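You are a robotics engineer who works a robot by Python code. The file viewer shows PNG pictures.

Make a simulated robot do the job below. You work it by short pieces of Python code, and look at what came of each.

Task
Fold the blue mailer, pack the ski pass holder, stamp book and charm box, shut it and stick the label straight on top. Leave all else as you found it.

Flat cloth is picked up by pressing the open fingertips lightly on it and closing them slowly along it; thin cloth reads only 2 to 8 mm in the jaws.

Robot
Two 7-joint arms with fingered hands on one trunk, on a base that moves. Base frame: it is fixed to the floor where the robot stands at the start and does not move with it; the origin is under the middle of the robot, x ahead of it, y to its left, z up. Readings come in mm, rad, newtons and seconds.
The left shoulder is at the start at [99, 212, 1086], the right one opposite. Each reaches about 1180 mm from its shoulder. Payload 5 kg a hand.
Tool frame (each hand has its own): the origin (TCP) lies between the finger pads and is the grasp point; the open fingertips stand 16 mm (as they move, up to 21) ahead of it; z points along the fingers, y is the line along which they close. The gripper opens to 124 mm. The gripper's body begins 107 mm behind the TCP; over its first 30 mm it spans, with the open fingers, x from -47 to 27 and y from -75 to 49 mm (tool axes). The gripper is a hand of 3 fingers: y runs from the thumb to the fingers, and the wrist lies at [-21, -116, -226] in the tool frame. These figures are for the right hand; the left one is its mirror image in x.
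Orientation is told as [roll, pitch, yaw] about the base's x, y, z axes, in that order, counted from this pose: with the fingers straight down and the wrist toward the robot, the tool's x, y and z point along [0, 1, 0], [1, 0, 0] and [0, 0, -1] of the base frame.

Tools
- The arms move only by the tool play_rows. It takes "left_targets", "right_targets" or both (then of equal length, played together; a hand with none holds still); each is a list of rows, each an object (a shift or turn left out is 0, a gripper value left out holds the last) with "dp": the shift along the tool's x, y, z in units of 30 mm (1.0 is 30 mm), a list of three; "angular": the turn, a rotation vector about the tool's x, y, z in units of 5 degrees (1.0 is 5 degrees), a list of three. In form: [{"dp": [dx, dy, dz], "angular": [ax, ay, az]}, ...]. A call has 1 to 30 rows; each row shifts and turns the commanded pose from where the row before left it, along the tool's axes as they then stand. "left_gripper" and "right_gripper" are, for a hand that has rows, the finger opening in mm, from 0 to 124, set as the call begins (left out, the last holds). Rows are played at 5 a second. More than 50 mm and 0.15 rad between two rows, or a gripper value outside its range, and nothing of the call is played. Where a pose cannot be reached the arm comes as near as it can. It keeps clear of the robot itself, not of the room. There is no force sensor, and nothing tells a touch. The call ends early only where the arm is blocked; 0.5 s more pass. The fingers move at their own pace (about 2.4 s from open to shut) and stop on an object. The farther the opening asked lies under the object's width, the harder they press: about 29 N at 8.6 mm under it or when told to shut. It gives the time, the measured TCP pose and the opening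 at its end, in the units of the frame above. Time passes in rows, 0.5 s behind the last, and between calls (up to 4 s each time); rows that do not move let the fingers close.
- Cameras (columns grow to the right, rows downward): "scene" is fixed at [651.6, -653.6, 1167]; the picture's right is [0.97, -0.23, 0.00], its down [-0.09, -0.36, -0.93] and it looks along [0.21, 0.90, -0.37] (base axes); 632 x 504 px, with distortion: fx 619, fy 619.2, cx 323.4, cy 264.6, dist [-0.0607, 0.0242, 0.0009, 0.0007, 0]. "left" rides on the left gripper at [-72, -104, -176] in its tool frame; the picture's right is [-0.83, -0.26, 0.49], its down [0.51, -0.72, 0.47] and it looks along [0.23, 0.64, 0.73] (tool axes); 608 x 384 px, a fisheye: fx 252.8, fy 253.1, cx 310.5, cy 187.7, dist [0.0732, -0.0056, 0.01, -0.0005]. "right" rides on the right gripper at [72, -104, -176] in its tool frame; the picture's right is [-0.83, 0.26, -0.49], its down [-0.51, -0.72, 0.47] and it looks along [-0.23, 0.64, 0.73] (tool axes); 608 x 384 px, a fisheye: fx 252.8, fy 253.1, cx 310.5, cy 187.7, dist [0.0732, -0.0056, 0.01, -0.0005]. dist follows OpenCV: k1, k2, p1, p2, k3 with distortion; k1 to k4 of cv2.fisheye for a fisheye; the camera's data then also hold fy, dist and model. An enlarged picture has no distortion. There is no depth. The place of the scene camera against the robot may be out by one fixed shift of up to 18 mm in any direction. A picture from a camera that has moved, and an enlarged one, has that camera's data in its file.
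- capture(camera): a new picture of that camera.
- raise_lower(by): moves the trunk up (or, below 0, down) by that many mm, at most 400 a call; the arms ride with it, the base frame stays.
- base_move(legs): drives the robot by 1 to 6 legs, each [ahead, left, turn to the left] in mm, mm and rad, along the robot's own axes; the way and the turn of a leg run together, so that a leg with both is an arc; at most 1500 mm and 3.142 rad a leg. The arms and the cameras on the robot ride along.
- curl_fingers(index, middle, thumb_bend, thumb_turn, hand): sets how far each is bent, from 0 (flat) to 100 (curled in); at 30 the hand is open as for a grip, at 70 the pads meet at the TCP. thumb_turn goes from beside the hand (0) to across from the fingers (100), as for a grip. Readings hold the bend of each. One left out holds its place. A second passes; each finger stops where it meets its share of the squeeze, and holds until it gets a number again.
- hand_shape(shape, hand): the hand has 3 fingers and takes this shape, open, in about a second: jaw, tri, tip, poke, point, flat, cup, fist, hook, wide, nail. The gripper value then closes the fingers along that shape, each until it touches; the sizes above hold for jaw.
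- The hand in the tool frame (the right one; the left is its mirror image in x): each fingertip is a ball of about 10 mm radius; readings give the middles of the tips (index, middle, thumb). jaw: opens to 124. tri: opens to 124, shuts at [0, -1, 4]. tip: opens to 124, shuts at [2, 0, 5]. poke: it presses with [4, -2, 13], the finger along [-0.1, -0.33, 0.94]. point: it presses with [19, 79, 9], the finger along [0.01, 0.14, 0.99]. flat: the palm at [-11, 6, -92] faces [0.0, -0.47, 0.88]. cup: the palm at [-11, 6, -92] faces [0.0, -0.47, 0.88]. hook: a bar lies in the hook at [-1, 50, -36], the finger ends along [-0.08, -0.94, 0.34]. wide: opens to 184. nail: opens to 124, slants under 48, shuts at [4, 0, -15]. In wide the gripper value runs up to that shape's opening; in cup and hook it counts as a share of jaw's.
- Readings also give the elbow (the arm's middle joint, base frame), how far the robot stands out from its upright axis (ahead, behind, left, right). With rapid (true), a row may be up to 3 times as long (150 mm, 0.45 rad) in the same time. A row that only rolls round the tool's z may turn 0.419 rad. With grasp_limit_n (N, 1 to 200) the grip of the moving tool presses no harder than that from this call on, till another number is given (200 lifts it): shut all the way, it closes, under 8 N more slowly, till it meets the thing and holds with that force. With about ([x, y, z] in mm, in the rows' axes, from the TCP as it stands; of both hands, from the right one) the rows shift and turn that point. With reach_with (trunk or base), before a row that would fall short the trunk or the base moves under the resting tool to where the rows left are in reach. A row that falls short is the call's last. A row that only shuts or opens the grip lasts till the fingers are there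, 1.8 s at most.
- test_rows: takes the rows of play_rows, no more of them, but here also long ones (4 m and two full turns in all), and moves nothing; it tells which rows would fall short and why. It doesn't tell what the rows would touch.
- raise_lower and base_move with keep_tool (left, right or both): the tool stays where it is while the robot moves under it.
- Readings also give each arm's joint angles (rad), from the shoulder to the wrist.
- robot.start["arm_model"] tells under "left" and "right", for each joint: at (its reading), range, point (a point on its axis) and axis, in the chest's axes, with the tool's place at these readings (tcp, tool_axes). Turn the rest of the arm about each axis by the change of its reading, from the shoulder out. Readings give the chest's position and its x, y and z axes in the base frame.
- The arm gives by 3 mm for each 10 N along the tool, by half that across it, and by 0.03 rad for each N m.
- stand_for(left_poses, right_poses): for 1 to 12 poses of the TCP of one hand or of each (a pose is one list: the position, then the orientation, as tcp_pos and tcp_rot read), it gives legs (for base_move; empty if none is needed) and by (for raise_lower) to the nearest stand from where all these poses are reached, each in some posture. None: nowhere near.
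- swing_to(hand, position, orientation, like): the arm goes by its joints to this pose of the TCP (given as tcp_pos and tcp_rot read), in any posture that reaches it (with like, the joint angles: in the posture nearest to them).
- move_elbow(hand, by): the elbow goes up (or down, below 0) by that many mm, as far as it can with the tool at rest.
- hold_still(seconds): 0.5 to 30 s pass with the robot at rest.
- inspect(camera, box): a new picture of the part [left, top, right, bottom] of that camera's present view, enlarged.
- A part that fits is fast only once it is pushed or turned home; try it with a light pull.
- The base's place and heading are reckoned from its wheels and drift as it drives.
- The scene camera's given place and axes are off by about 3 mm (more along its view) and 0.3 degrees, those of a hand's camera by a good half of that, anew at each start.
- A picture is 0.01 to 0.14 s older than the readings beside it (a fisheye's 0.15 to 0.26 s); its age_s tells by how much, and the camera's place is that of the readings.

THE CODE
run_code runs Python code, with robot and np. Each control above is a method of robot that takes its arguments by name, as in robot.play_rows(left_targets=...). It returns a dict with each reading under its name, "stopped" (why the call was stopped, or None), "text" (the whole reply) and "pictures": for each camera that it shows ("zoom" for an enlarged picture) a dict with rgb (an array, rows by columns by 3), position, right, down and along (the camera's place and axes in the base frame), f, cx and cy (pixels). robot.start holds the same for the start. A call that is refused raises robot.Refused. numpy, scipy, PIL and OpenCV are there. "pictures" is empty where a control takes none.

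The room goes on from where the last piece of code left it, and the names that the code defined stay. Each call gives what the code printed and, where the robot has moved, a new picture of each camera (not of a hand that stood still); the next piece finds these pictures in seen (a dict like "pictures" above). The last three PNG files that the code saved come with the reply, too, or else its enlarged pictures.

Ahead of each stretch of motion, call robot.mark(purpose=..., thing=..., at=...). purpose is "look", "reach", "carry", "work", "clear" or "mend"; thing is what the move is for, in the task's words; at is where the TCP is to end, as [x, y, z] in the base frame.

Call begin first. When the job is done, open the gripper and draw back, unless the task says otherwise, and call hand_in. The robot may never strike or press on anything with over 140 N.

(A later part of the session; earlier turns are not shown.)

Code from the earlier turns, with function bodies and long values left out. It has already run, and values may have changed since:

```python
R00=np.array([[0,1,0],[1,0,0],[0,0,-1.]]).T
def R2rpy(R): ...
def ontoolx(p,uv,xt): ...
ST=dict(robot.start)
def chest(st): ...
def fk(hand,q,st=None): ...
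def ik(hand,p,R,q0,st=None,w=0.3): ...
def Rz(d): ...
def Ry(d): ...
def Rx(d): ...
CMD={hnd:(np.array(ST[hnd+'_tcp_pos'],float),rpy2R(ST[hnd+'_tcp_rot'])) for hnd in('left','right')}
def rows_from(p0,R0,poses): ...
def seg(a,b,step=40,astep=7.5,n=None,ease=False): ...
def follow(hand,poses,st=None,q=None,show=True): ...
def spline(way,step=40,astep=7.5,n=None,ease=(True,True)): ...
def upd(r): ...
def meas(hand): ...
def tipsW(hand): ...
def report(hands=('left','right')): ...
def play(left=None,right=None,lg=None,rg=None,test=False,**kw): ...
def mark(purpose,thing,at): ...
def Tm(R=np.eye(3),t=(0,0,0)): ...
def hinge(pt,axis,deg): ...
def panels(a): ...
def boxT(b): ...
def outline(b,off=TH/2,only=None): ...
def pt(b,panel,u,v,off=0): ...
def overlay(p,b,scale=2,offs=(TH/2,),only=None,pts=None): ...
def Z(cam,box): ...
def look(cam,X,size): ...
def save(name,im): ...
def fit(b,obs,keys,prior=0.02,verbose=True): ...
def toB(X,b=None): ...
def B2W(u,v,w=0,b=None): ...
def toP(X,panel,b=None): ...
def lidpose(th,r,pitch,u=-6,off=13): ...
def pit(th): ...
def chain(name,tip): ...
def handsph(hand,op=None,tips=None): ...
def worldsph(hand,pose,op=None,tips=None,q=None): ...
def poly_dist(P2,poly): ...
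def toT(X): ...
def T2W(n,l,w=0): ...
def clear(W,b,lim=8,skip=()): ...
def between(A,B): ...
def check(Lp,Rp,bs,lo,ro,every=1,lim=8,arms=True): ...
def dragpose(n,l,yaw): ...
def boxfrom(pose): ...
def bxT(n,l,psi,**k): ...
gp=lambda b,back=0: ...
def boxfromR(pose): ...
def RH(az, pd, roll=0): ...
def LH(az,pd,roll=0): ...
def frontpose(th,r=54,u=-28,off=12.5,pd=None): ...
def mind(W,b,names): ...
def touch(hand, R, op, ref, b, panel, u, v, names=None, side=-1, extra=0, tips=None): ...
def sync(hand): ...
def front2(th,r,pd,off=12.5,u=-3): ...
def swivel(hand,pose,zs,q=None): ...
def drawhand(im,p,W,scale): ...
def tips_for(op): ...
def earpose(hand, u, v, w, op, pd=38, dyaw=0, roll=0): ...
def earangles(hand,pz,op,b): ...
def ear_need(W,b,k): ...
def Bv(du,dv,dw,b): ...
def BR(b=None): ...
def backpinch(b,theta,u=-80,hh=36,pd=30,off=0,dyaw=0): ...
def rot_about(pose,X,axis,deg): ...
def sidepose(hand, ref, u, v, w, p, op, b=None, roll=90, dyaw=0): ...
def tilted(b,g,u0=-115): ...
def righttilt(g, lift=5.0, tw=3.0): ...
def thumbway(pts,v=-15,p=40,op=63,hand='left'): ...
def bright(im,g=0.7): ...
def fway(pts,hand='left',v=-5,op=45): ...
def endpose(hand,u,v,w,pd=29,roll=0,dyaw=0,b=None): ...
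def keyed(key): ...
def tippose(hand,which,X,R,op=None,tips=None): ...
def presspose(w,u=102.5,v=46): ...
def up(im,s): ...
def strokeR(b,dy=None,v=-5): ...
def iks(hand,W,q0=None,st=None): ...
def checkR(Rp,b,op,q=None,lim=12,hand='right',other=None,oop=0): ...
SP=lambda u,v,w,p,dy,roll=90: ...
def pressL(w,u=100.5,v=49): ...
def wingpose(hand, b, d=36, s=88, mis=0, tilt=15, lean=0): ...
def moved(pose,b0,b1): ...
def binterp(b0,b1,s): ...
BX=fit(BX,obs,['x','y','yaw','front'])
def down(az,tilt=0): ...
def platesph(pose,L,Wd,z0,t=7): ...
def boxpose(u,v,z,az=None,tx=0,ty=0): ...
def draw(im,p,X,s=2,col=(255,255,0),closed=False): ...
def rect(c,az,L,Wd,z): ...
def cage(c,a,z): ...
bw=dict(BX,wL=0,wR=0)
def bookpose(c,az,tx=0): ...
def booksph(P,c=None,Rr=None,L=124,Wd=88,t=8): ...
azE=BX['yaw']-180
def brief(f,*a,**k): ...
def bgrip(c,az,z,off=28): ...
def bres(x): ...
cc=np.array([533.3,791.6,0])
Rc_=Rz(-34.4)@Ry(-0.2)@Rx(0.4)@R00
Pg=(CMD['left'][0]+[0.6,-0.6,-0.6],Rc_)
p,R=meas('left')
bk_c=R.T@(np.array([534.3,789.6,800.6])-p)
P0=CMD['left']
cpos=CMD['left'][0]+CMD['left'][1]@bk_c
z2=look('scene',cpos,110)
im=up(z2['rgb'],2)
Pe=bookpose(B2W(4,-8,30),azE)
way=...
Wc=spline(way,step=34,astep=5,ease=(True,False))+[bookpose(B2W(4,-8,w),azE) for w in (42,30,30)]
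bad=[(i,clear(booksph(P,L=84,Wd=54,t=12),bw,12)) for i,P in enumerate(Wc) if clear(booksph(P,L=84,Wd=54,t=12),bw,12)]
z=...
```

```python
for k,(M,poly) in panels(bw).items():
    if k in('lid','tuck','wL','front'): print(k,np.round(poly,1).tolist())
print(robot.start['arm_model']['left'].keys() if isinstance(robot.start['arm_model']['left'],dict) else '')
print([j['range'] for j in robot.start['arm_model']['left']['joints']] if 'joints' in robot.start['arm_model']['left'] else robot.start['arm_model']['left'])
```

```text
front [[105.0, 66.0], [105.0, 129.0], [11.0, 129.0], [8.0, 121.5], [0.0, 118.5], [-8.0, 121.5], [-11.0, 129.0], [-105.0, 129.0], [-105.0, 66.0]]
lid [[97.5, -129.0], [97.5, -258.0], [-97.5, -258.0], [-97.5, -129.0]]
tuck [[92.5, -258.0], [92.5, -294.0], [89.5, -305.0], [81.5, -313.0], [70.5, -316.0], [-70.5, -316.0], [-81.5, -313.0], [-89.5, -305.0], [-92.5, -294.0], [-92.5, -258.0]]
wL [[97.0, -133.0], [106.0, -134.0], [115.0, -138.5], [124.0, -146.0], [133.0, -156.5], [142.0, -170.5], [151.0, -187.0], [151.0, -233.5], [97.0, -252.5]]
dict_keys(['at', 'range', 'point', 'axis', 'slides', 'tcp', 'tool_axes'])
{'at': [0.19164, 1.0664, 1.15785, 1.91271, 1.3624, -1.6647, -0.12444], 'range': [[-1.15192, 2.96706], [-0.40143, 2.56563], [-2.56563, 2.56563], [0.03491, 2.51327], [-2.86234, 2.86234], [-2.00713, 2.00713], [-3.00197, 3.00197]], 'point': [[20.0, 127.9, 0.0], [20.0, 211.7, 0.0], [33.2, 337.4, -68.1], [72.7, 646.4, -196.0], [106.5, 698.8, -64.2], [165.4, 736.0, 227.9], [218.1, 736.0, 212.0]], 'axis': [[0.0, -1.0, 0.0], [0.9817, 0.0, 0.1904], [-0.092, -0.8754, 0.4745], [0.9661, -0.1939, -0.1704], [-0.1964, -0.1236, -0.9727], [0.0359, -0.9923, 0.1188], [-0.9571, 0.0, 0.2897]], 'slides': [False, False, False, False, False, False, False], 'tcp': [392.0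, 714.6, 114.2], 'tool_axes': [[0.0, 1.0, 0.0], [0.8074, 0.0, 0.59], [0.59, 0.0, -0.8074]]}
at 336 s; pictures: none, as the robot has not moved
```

```python
def bst(W,L,T=0): return dict(BX,wL=W,wR=W,lid=L,tuck=T)
def wp(hand,W,L,mis,tilt,dz=0,d=36,s=88):
    p,R=wingpose(hand,bst(W,L),d=d,s=s,mis=mis,tilt=tilt); return (p+[0,0,dz],R)
seq=[(0,0,28,22),(12,0,26,21),(26,1,23,20),(41,2,20,19),(56,3,16,18),(71,5,12,17),(85,7,8,16),(95,11,5,15),(100,17,3,14),(100,24,3,13),(100,31,3,12),(100,38,3,11),(100,45,3,10),(100,52,3,9)]
Lp=[wp('left',*s) for s in seq]; Rp=[wp('right',*s) for s in seq]
P0=CMD['left']; Pup=(P0[0]+[-12,0,85],P0[1])
PwL=(Lp[0][0]+[0,0,75],Lp[0][1]); print(PwL[0],Rp[0][0]+[0,0,75],CMD['right'][0])
W1=[P0]+spline([P0,Pup],step=32,ease=(True,False))
W2=spline([Pup,(np.array([655,90,985.]),down(-100)),(np.array([690,150,1030.]),PwL[1]),PwL],step=40,astep=8,ease=(False,True))
q=checkR(W1,bw,100,hand='left',oop=50,lim=15)
q=checkR(W2,bw,[90,80,70,60,50],q=q,hand='left',oop=50,lim=15)
print('down'); 
ql=q; qr=np.array(ST['right_joint angles'])
for dz in (50,25,0):
    pl=(Lp[0][0]+[0,0,dz],Lp[0][1]); pr=(Rp[0][0]+[0,0,dz],Rp[0][1]); ql,el=ik('left',*pl,ql); qr,er=ik('right',*pr,qr)
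    A=worldsph('left',pl,50,q=ql); B=worldsph('right',pr,50,q=qr); print(dz,clear(A,bw,15),clear(B,bw,15),between(A,B),round(el),round(er),ql.round(1),qr.round(1))
for s,pl,pr in zip(seq,Lp,Rp):
    ql,el=ik('left',*pl,ql); qr,er=ik('right',*pr,qr); b=bst(s[0],s[1])
    A=worldsph('left',pl,3,q=ql); B=worldsph('right',pr,3,q=qr); print(s,pl[0].round(),clear(A,b,10,skip=('wL',)),clear(B,b,10,skip=('wR',)),between(A,B),round(el),round(er),ql.round(1),qr.round(1))
```

```text
[ 747.3  146.8 1018.6] [ 768.4 -124.6 1018.6] [ 764.  -149.8 1014.1]
0 [683.   9. 824.] {'tuck:wrist': 13} (110, 'palm', 'middle') [ 1.2  0.4 -0.7  1.8  1.2 -1.5 -0.7] 
1 [681.   9. 836.] {} (104, 'palm', 'middle') [ 1.2  0.4 -0.7  1.8  1.2 -1.5 -0.6] 
2 [678.   9. 861.] {} (93, 'middle', 'middle') [ 1.2  0.4 -0.6  1.8  1.2 -1.5 -0.6] 
3 [674.   9. 885.] {} (81, 'middle', 'middle') [ 1.2  0.4 -0.6  1.8  1.2 -1.6 -0.6] 
4 [671.   9. 909.] {} (70, 'middle', 'middle') [ 1.3  0.4 -0.6  1.8  1.3 -1.6 -0.5] 
0 [664.  36. 935.] {} (82, 'middle', 'middle') [ 1.3  0.5 -0.6  1.9  1.3 -1.7 -0.6] 
1 [658.  63. 961.] {} (103, 'middle', 'middle') [ 1.3  0.5 -0.5  1.9  1.4 -1.7 -0.7] 
2 [655.  90. 985.] {} (131, 'middle', 'middle') [ 1.4  0.5 -0.5  1.8  1.5 -1.8 -0.7] 
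3 [656. 105. 997.] {} (151, 'middle', 'middle') [ 1.4  0.5 -0.5  1.8  1.6 -1.8 -0.9] 
4 [ 658.  118. 1007.] {} (171, 'middle', 'middle') [ 1.4  0.5 -0.5  1.8  1.7 -1.9 -1. ] 
5 [ 662.  129. 1015.] {} (187, 'middle', 'middle') [ 1.4  0.5 -0.5  1.8  1.7 -1.9 -1.1] 
6 [ 668.  139. 1022.] {} (202, 'middle', 'middle') [ 1.4  0.5 -0.5  1.7  1.8 -1.9 -1.2] 
7 [ 675.  146. 1027.] {} (212, 'middle', 'middle') [ 1.4  0.5 -0.5  1.7  1.8 -2.  -1.4] 
8 [ 684.  149. 1030.] {} (219, 'middle', 'middle') [ 1.5  0.5 -0.5  1.6  1.9 -2.  -1.5] 
9 [ 706.  149. 1027.] {} (216, 'middle', 'middle') [ 1.5  0.6 -0.6  1.5  1.9 -2.  -1.6] 
10 [ 734.  148. 1022.] {} (210, 'middle', 'middle') [ 1.6  0.5 -0.6  1.4  1.9 -2.  -1.7] 
11 [ 747.  147. 1019.] {} (208, 'middle', 'middle') [ 1.6  0.5 -0.6  1.4  1.8 -2.  -1.8] 
down
50 {} {} (183, 'middle', 'middle') 0 0 [ 1.6  0.5 -0.6  1.4  1.8 -2.  -1.8] [ 1.8  0.6 -1.1  1.2  2.1 -1.9 -2. ]
25 {} {} (183, 'middle', 'middle') 0 0 [ 1.5  0.5 -0.7  1.4  1.8 -2.  -1.8] [ 1.8  0.6 -1.1  1.2  2.1 -1.8 -2. ]
0 {'lid:middle': 14, 'wL:middle': 12} {'lid:middle': 14, 'wR:middle': 12} (183, 'middle', 'middle') 0 0 [ 1.5  0.5 -0.7  1.4  1.8 -2.  -1.8] [ 1.8  0.6 -1.1  1.2  2.  -1.8 -2.1]
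(0, 0, 28, 22) [747. 147. 944.] {'lid:middle': 7} {'lid:middle': 7} (203, 'middle', 'middle') 0 0 [ 1.5  0.5 -0.7  1.4  1.8 -2.  -1.8] [ 1.8  0.6 -1.1  1.2  2.  -1.8 -2.1]
(12, 0, 26, 21) [739. 145. 944.] {'lid:middle': 7} {'lid:middle': 7} (188, 'middle', 'middle') 0 0 [ 1.5  0.6 -0.7  1.5  1.8 -1.8 -1.7] [ 1.8  0.6 -1.1  1.3  2.  -1.7 -1.9]
(26, 1, 23, 20) [729. 141. 945.] {'lid:middle': 8} {'lid:middle': 8} (168, 'middle', 'middle') 0 0 [ 1.4  0.6 -0.6  1.6  1.7 -1.7 -1.5] [ 1.7  0.7 -1.1  1.5  2.  -1.5 -1.7]
(41, 2, 20, 19) [720. 134. 946.] {'lid:middle': 8} {'lid:middle': 8} (145, 'middle', 'middle') 0 0 [ 1.4  0.7 -0.6  1.7  1.6 -1.6 -1.3] [ 1.7  0.7 -1.1  1.6  1.9 -1.4 -1.5]
(56, 3, 16, 18) [713. 126. 946.] {'lid:middle': 9} {'lid:middle': 9} (123, 'middle', 'middle') 0 0 [ 1.4  0.7 -0.6  1.8  1.5 -1.5 -1.1] [ 1.7  0.8 -1.1  1.7  1.8 -1.3 -1.3]
(71, 5, 12, 17) [706. 117. 945.] {'lid:middle': 10} {'lid:middle': 10} (103, 'middle', 'middle') 0 0 [ 1.3  0.7 -0.6  1.9  1.4 -1.4 -0.8] [ 1.7  0.8 -1.1  1.8  1.7 -1.2 -1. ]
(85, 7, 8, 16) [702. 107. 944.] {'lid:middle': 10} {'lid:middle': 10} (85, 'middle', 'middle') 0 0 [ 1.3  0.7 -0.6  2.   1.2 -1.4 -0.6] [ 1.7  0.8 -1.1  1.9  1.5 -1.1 -0.8]
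(95, 11, 5, 15) [696. 100. 941.] {'lid:middle': 8} {'lid:middle': 8} (75, 'middle', 'middle') 0 0 [ 1.3  0.7 -0.7  2.1  1.1 -1.3 -0.5] [ 1.7  0.9 -1.2  2.   1.4 -1.  -0.6]
(100, 17, 3, 14) [688.  96. 935.] {'lid:middle': 7, 'tuck:middle': 9} {'lid:middle': 7, 'tuck:middle': 9} (68, 'index', 'index') 0 0 [ 1.2  0.7 -0.7  2.1  1.  -1.3 -0.4] [ 1.6  0.9 -1.2  2.1  1.2 -0.9 -0.4]
(100, 24, 3, 13) [678.  95. 928.] {'lid:middle': 6, 'tuck:middle': 8} {'lid:middle': 6, 'tuck:middle': 8} (69, 'index', 'index') 0 0 [ 1.2  0.8 -0.7  2.2  0.9 -1.2 -0.4] [ 1.6  0.9 -1.2  2.1  1.1 -0.9 -0.4]
(100, 31, 3, 12) [670.  95. 920.] {'lid:middle': 6, 'tuck:middle': 7} {'lid:middle': 6, 'tuck:middle': 7} (69, 'index', 'index') 0 0 [ 1.1  0.8 -0.7  2.3  0.7 -1.1 -0.4] [ 1.5  1.  -1.2  2.2  0.9 -0.8 -0.3]
(100, 38, 3, 11) [662.  94. 910.] {'lid:middle': 6, 'tuck:middle': 7} {'lid:middle': 6, 'tuck:middle': 7} (70, 'index', 'index') 0 0 [ 1.1  0.8 -0.7  2.3  0.6 -1.  -0.4] [ 1.5  1.  -1.2  2.2  0.7 -0.7 -0.3]
(100, 45, 3, 10) [656.  94. 900.] {'lid:middle': 6, 'tuck:middle': 6} {'lid:middle': 6, 'tuck:middle': 6} (71, 'index', 'index') 0 0 [ 1.   0.8 -0.8  2.3  0.4 -0.9 -0.3] [ 1.4  1.  -1.3  2.3  0.5 -0.6 -0.2]
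(100, 52, 3, 9) [651.  93. 889.] {'lid:middle': 5, 'tuck:middle': 5, 'tuck:palm': 9} {'lid:middle': 5, 'tuck:middle': 5, 'tuck:palm': 9} (72, 'index', 'index') 0 0 [ 0.9  0.9 -0.8  2.4  0.2 -0.8 -0.3] [ 1.4  1.  -1.3  2.3  0.2 -0.6 -0. ]
at 336 s; pictures: none, as the robot has not moved
```

```python
seq=[(0,0,28,22),(12,0,26,21),(26,1,23,20),(41,2,20,19),(56,3,16,18),(71,5,12,17),(85,7,8,16),(95,11,5,15),(100,17,3,15),(100,24,3,14),(100,31,3,14),(100,38,3,13),(100,45,3,13),(100,52,3,12)]
Lp=[wp('left',*s,d=37) for s in seq]; Rp=[wp('right',*s,d=37) for s in seq]
PwL=(Lp[0][0]-65*Lp[0][1][:,2],Lp[0][1]); print(PwL[0])
W2=spline([Pup,(np.array([660,110,975.]),down(-100)),(np.array([705,170,1012.]),Rz(8)@PwL[1]),PwL],step=40,astep=8,ease=(False,True))
q=brief(checkR,W1+W2,bw,[100]*5+[90,80,70,60,50],hand='left',oop=50,lim=25); print(q)
dn=spline([PwL,Lp[0]],step=25)
play(left=W1+W2+dn,test=True)
play(left=(W1[-1:]+W2[1::2]+[PwL]+Lp),right=[CMD['right']]*(2+len(W2[1::2]))+Rp,test=True)
```

```text
[ 740.5  168.9 1004.7]
0 [683.   9. 824.] {'base:index': 19, 'base:middle': 19, 'base:thumb': 19, 'lid:wrist': 21, 'tuck:wrist': 13, 'iL:thumb': 25, 'beR:middle': 24, 'sR:middle': 20, 'iR:middle': 20, 'mat:index': 22, 'mat:middle': 21, 'mat:thumb': 21} (110, 'palm', 'middle') [ 1.2  0.4 -0.7  1.8  1.2 -1.5 -0.7] 
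1 [681.   9. 836.] {'tuck:wrist': 18, 'iL:thumb': 25, 'sR:middle': 22, 'iR:middle': 22} (104, 'palm', 'middle') [ 1.2  0.4 -0.7  1.8  1.2 -1.5 -0.6] 
[ 1.6  0.6 -0.6  1.4  1.9 -2.  -1.8]
every row is in reach
left fingertips at the last pose, as now bent (base frame): [[703.0, 126.0, 940.0], [716.0, 107.0, 948.0], [791.0, 173.0, 934.0]]
every row is in reach
left fingertips at the last pose, as now bent (base frame): [[662.0, 44.0, 886.0], [673.0, 50.0, 906.0], [641.0, 142.0, 877.0]]
right fingertips at the last pose, as now bent (base frame): [[666.0, -51.0, 885.0], [679.0, -55.0, 905.0], [665.0, -122.0, 881.0]]
at 336 s; pictures: scene
```

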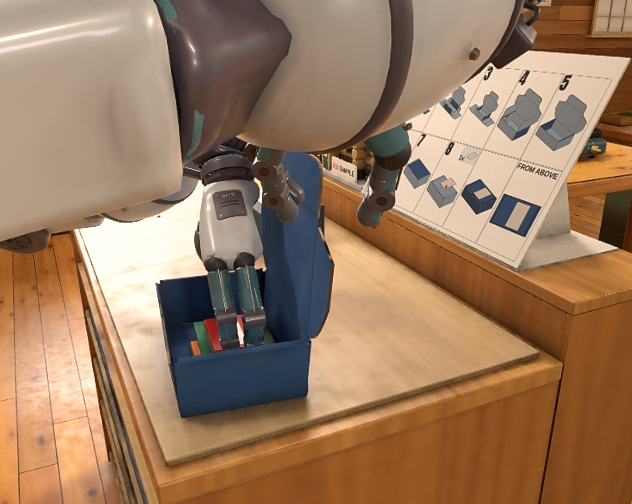

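```python
mark('clear','charm box',Pup[0])
play(left=[P0]+W1,lg=100,grasp_limit_n=200)
mark('reach','mailer lid wings',PwL[0])
play(left=W2+[PwL],lg=50)
report()
zR=look('right',B2W(0,-20,60),230); save('a.png',overlay(zR,bw))
zL=look('left',B2W(0,-20,60),230); save('b.png',overlay(zL,bw))
zS=look('scene',B2W(0,-20,80),300); save('c.png',overlay(zS,bw))
```

```text
left tcp [ 742.9  169.4 1004.6] err [ 2.4  0.5 -0.1] roterr [ 0.1 -0.1  0.1] open 48.6 wide bend [54.0, 54.0, 55.0, 100.0] 
   tips [[-7.6, 35.2, 3.7], [16.3, 33.8, 4.4], [0.9, -35.6, 2.9]] elbow [453.1, 480.8, 1081.4] q [1.695, 0.656, -0.906, 1.386, 2.012, -1.85, -1.848]
right tcp [ 763.4 -147.9 1014.7] err [-0.6  1.9  0.6] roterr [ 0.  -0.3 -0.1] open 48.6 wide bend [54.0, 54.0, 55.0, 100.0] 
   tips [[9.2, 35.5, 5.8], [-14.7, 34.9, 4.8], [-0.3, -36.4, 3.0]] elbow [486.3, -452.6, 1128.1] q [1.841, 0.599, -1.101, 1.248, 2.096, -1.888, -2.021]
t 341.5 stopped None chest [58.0, 0.8, 1221.2]
at 342 s; pictures: scene, left, a.png, b.png, c.png
```

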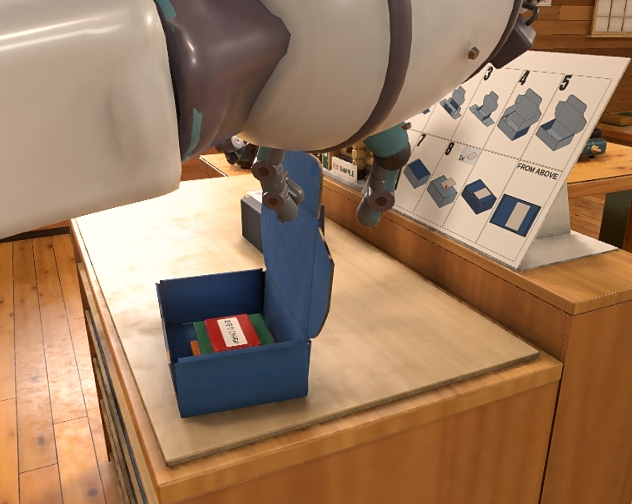

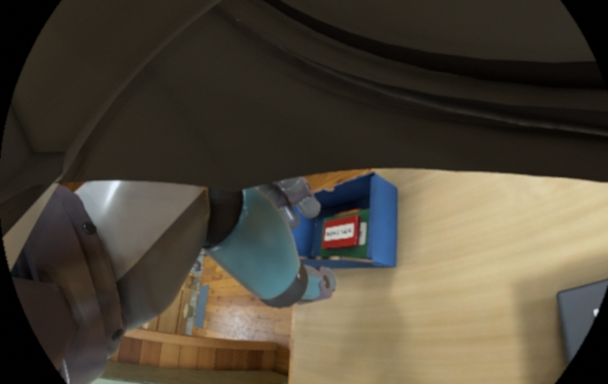

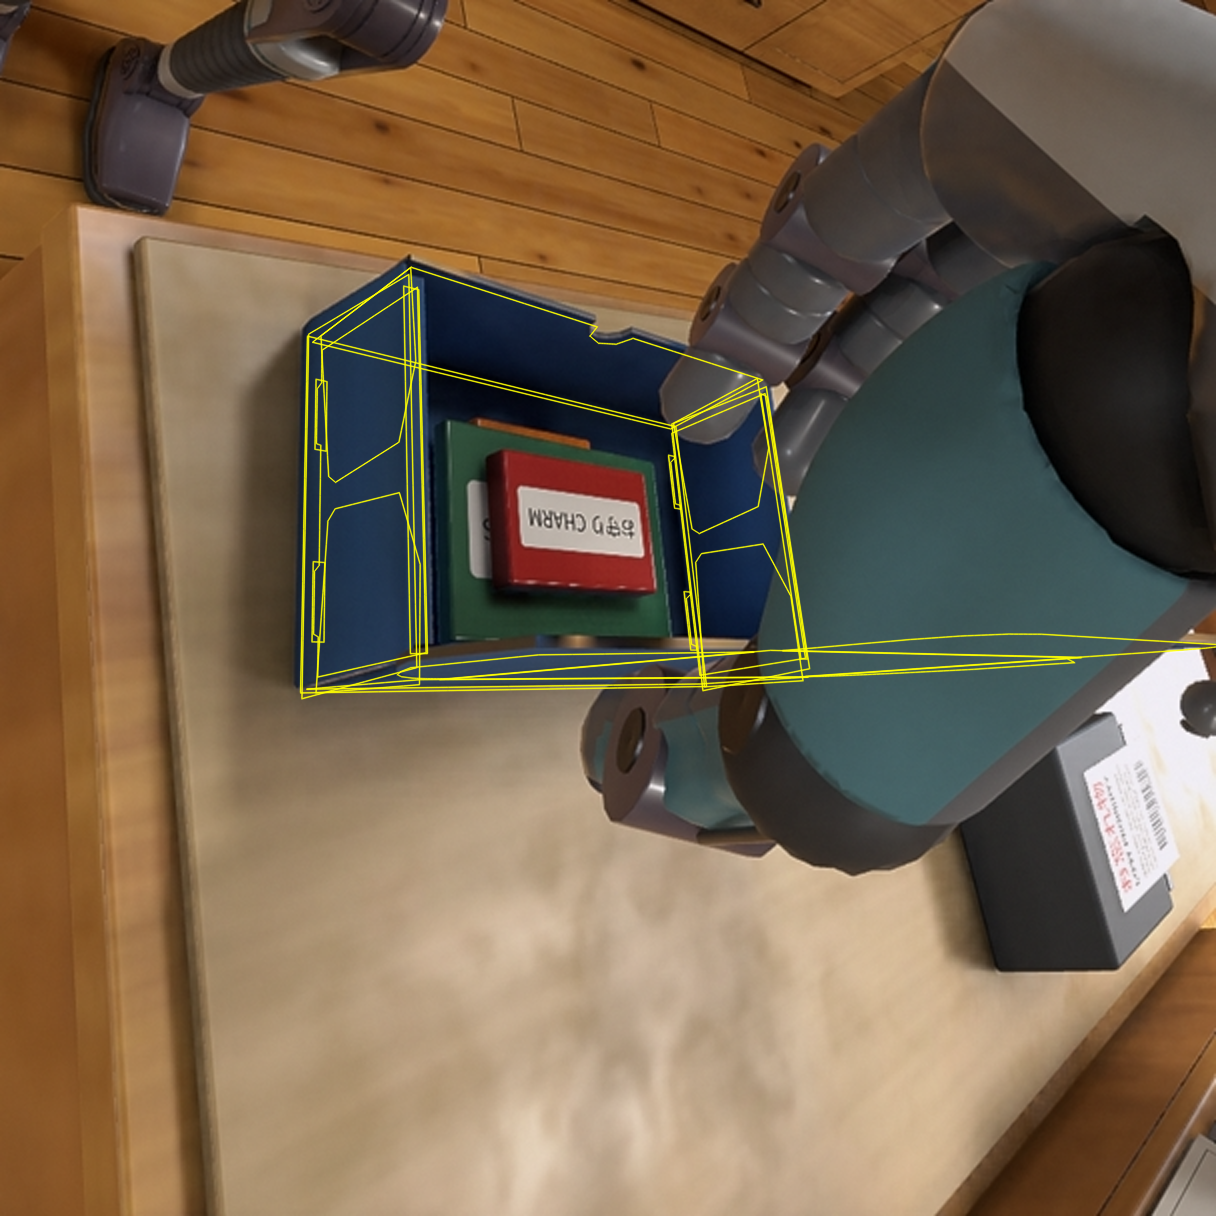

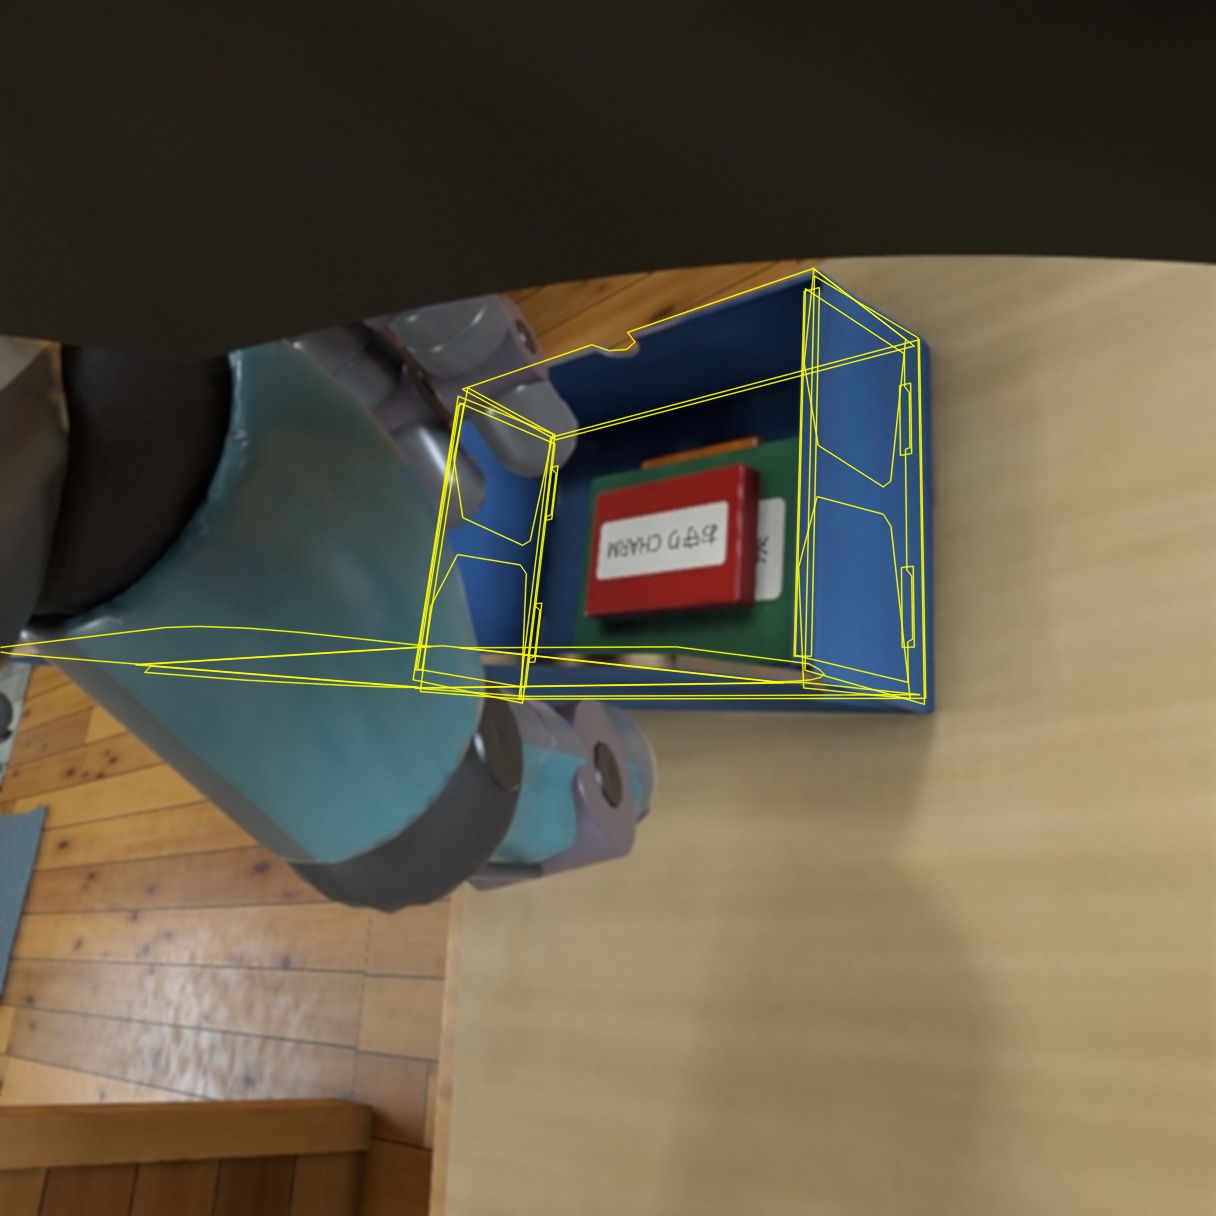

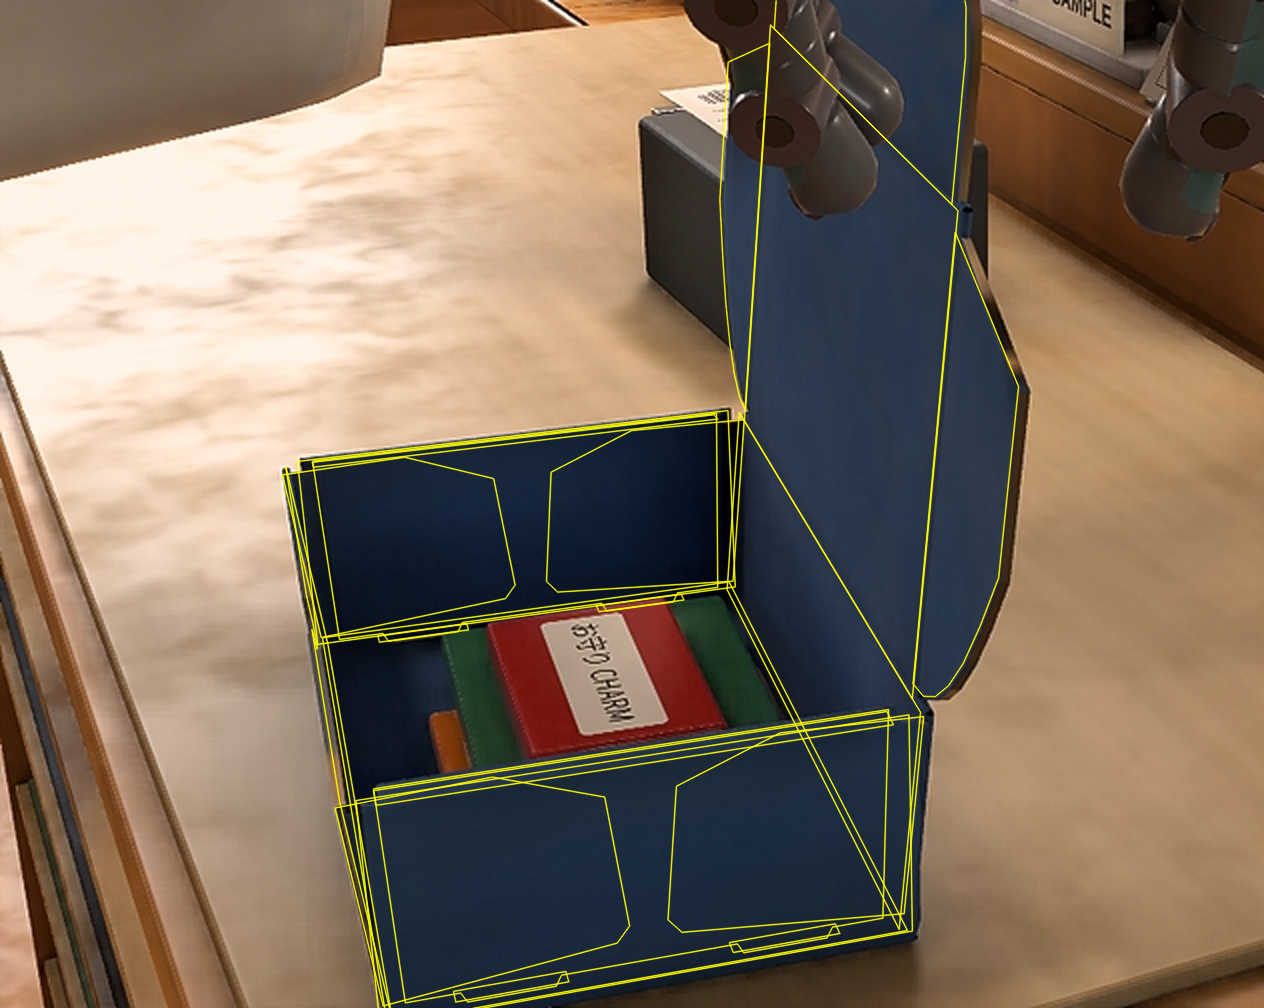

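```python
dl=spline([CMD['left'],Lp[0]],n=4); dr=spline([CMD['right'],Rp[0]],n=4)
mark('reach','mailer lid wings',Lp[0][0])
play(left=dl+[dl[-1]],right=dr+[dr[-1]])
report()
zR=look('right',pt(bw,'wR',-134,-217),200); save('a.png',overlay(zR,bw,only=('wR','lid','tuck')))
zL=look('left',pt(bw,'wL',134,-217),200); save('b.png',overlay(zL,bw,only=('wL','lid','tuck')))
zS=look('scene',B2W(0,-20,80),300); save('c.png',overlay(zS,bw,only=('wR','wL','lid','tuck')))
```

```text
left tcp [748.2 146.8 942. ] err [ 1.  -1.  -1.6] roterr [ 0.1 -0.2 -0. ] open 48.6 wide bend [54.0, 54.0, 55.0, 100.0] 
   tips [[-7.6, 35.2, 3.7], [16.3, 33.8, 4.4], [0.9, -35.6, 2.9]] elbow [451.8, 468.6, 1053.4] q [1.628, 0.621, -0.923, 1.365, 1.948, -1.798, -1.899]
right tcp [ 769.5 -127.1  943.6] err [ 1.  -1.5  0. ] roterr [-0.1 -0.2  0.1] open 48.6 wide bend [54.0, 54.0, 55.0, 100.0] 
   tips [[9.2, 35.5, 5.8], [-14.7, 34.9, 4.8], [-0.3, -36.4, 3.0]] elbow [486.0, -438.1, 1099.2] q [1.775, 0.562, -1.134, 1.216, 2.042, -1.827, -2.082]
t 342.9 stopped None chest [59.2, -0.5, 1220.3]
at 343 s; pictures: scene, right, left, a.png, b.png, c.png
```

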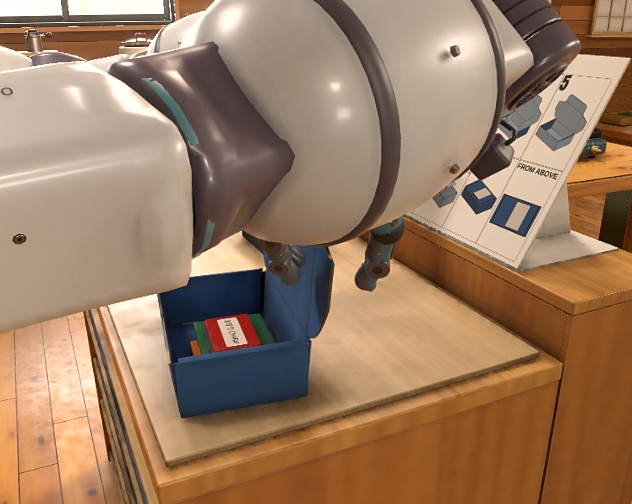

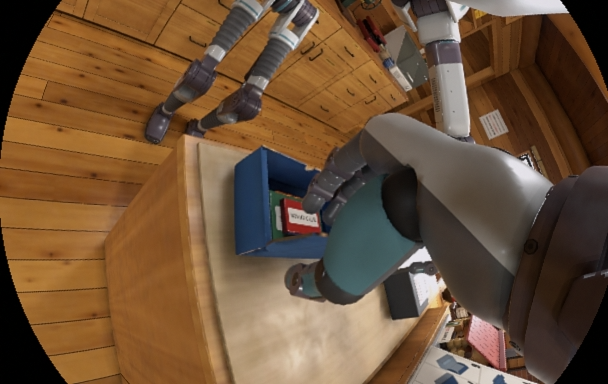

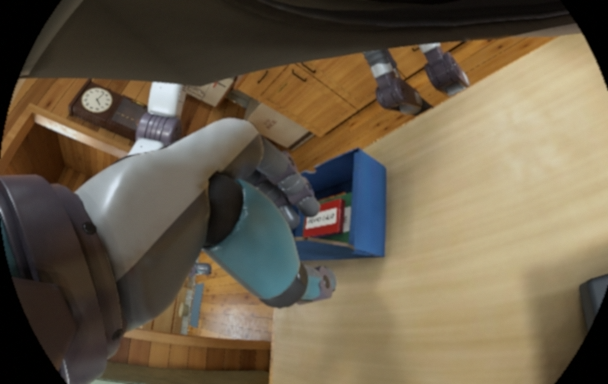

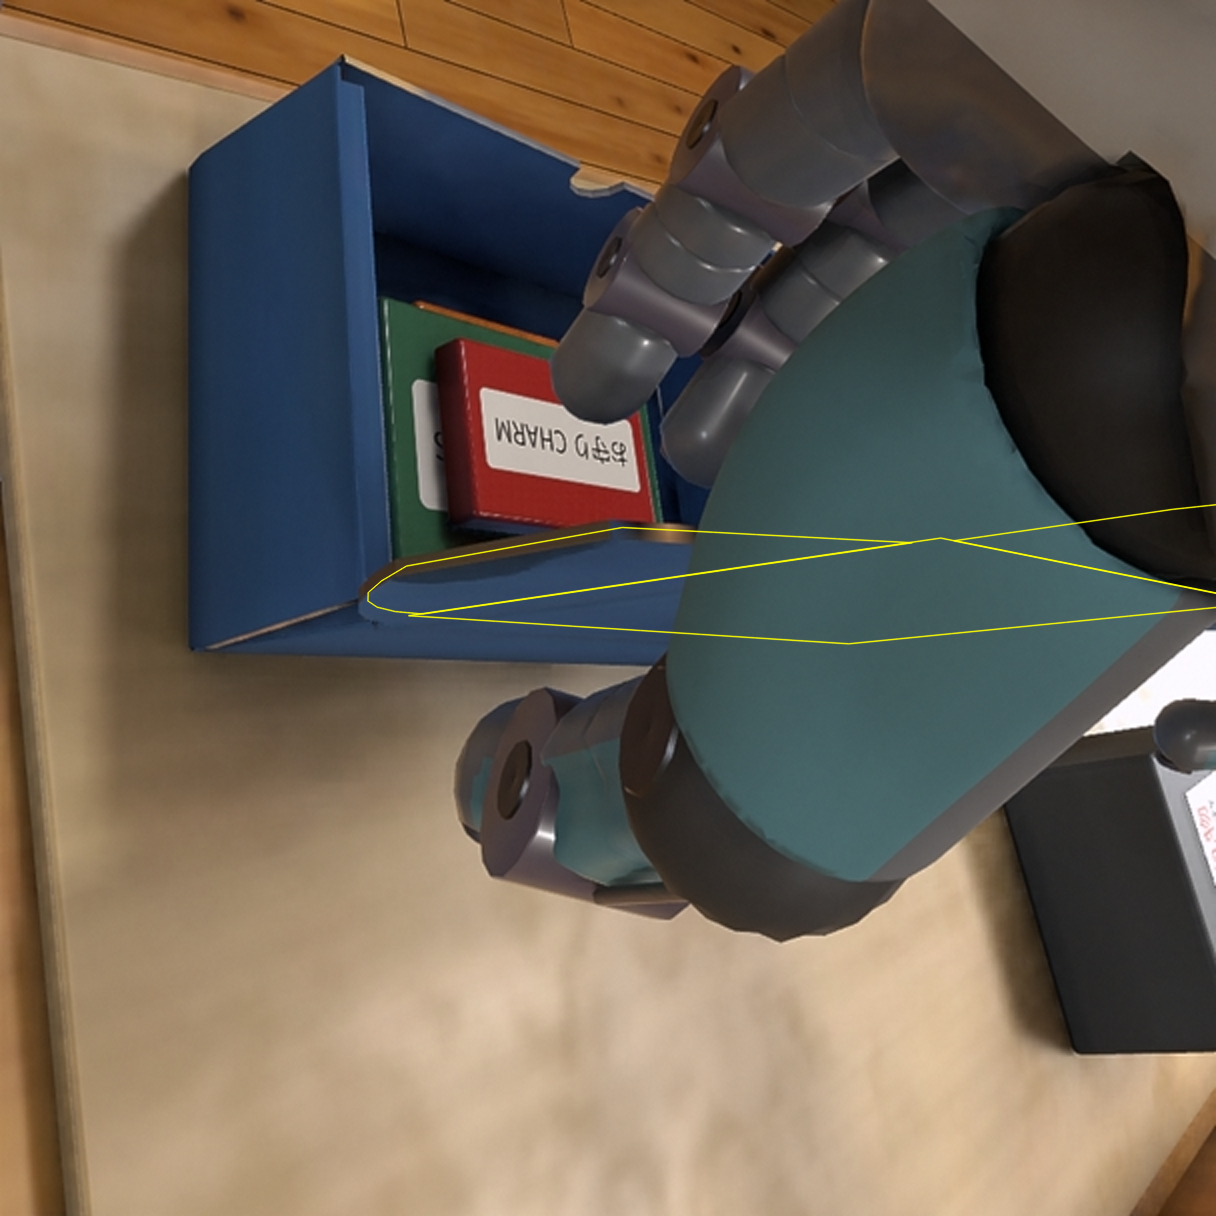

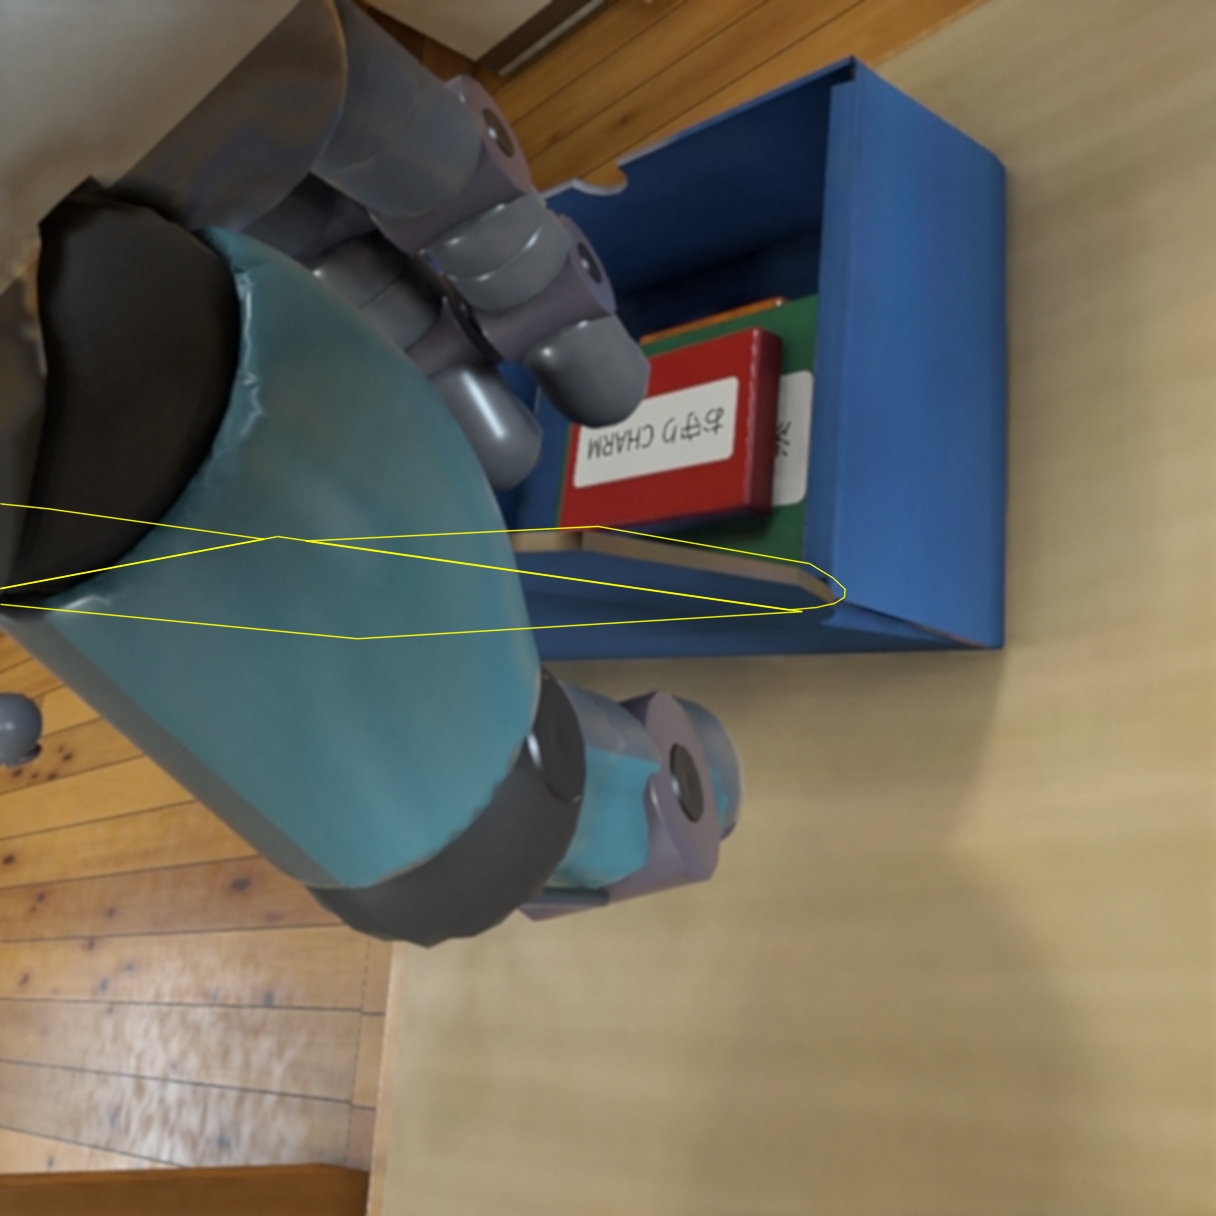

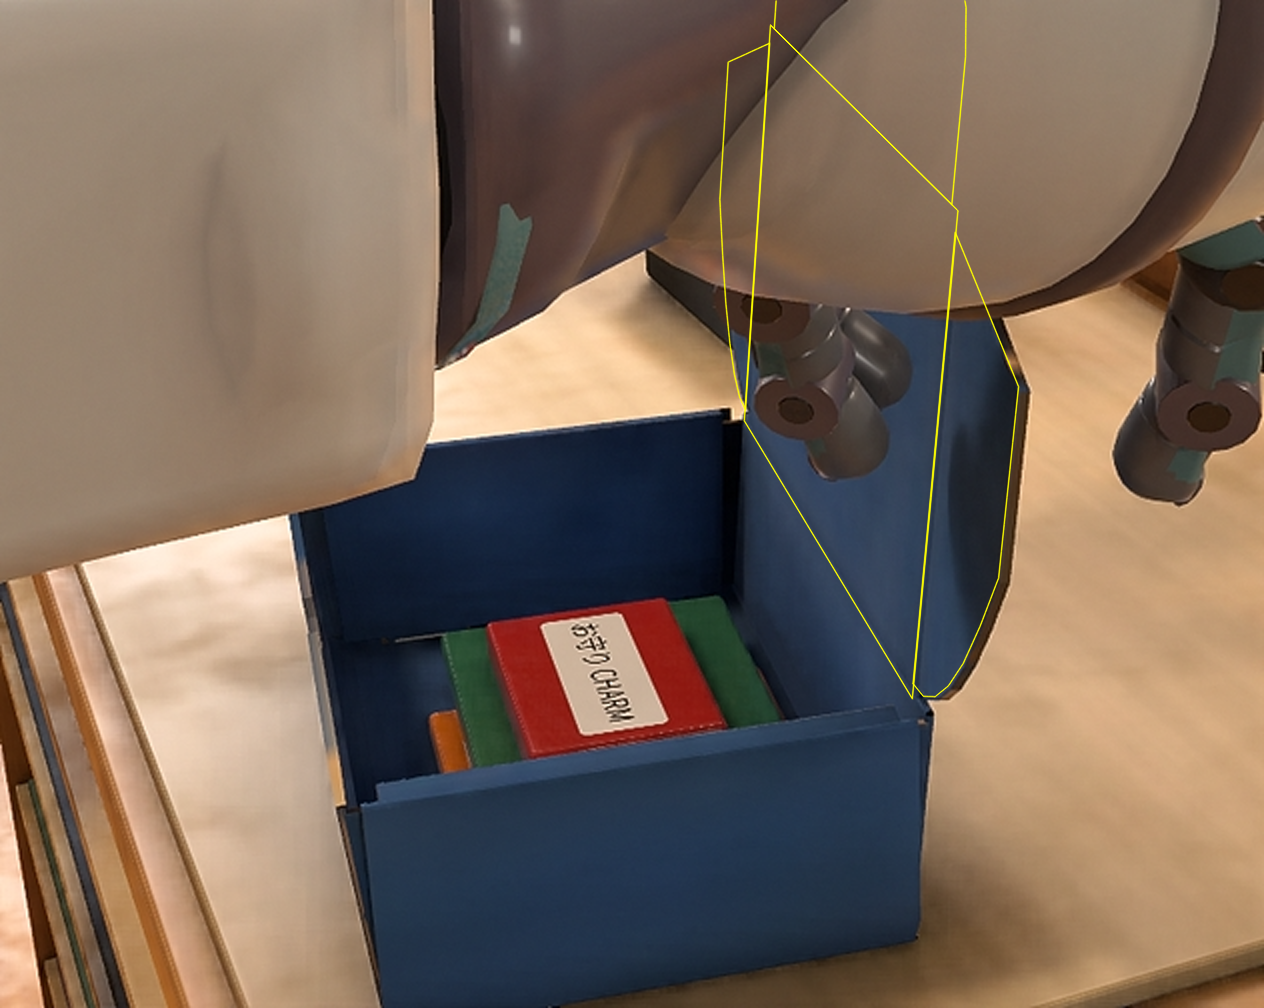

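```python
Uv=Rz(BX['yaw'])@np.array([1.,0,0]); Vv=Rz(BX['yaw'])@np.array([0,1.,0])
offL=-1.5*Uv; offR=1.0*Uv-1.0*np.array([1,0,0])
L0=(Lp[0][0]+offL,Lp[0][1]); R0=(Rp[0][0]+offR,Rp[0][1])
mark('reach','mailer lid wings',L0[0])
play(left=[L0]*6,right=[R0]*6,lg=0,rg=0,grasp_limit_n=16)
report()
def view3(b,only=('wR','wL','lid','tuck'),sz=220,X=None):
    global zR,zL,zS
    X=B2W(0,-30,100) if X is None else X
    zR=look('right',X,sz); save('a.png',overlay(zR,b,only=only))
    zL=look('left',X,sz); save('b.png',overlay(zL,b,only=only))
    zS=look('scene',B2W(0,-20,80),300); save('c.png',overlay(zS,b,only=only))
view3(bw)
for hd in('left','right'): print(hd,toB(tipsW(hd)).round(1).tolist())
```

```text
left tcp [748.1 147.1 942.2] err [ 0.8  0.8 -1.4] roterr [ 0.1 -0.2 -0. ] open 11.1 wide bend [69.0, 64.0, 65.0, 100.0] 
   tips [[-8.1, 10.7, 4.7], [16.3, 17.3, 4.5], [0.1, -17.8, 3.7]] elbow [451.8, 468.6, 1053.4] q [1.628, 0.621, -0.923, 1.365, 1.948, -1.798, -1.899]
right tcp [ 767.5 -125.6  945.2] err [ 0.1 -1.   1.6] roterr [-0.1 -0.2  0.1] open 4.1 wide bend [69.0, 66.0, 68.0, 100.0] 
   tips [[10.0, 10.2, 4.8], [-14.8, 14.3, 6.4], [0.7, -16.2, 4.1]] elbow [482.0, -440.0, 1096.3] q [1.775, 0.564, -1.133, 1.225, 2.044, -1.826, -2.077]
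t 344.6 stopped None chest [59.0, -0.4, 1220.3]
left [[136.4, -68.4, 146.3], [113.4, -74.1, 155.0], [143.4, -97.3, 147.4]]
right [[-138.9, -66.2, 148.5], [-116.1, -74.3, 155.5], [-143.9, -93.7, 149.9]]
at 346 s; pictures: scene, right, left, a.png, b.png, c.png
```

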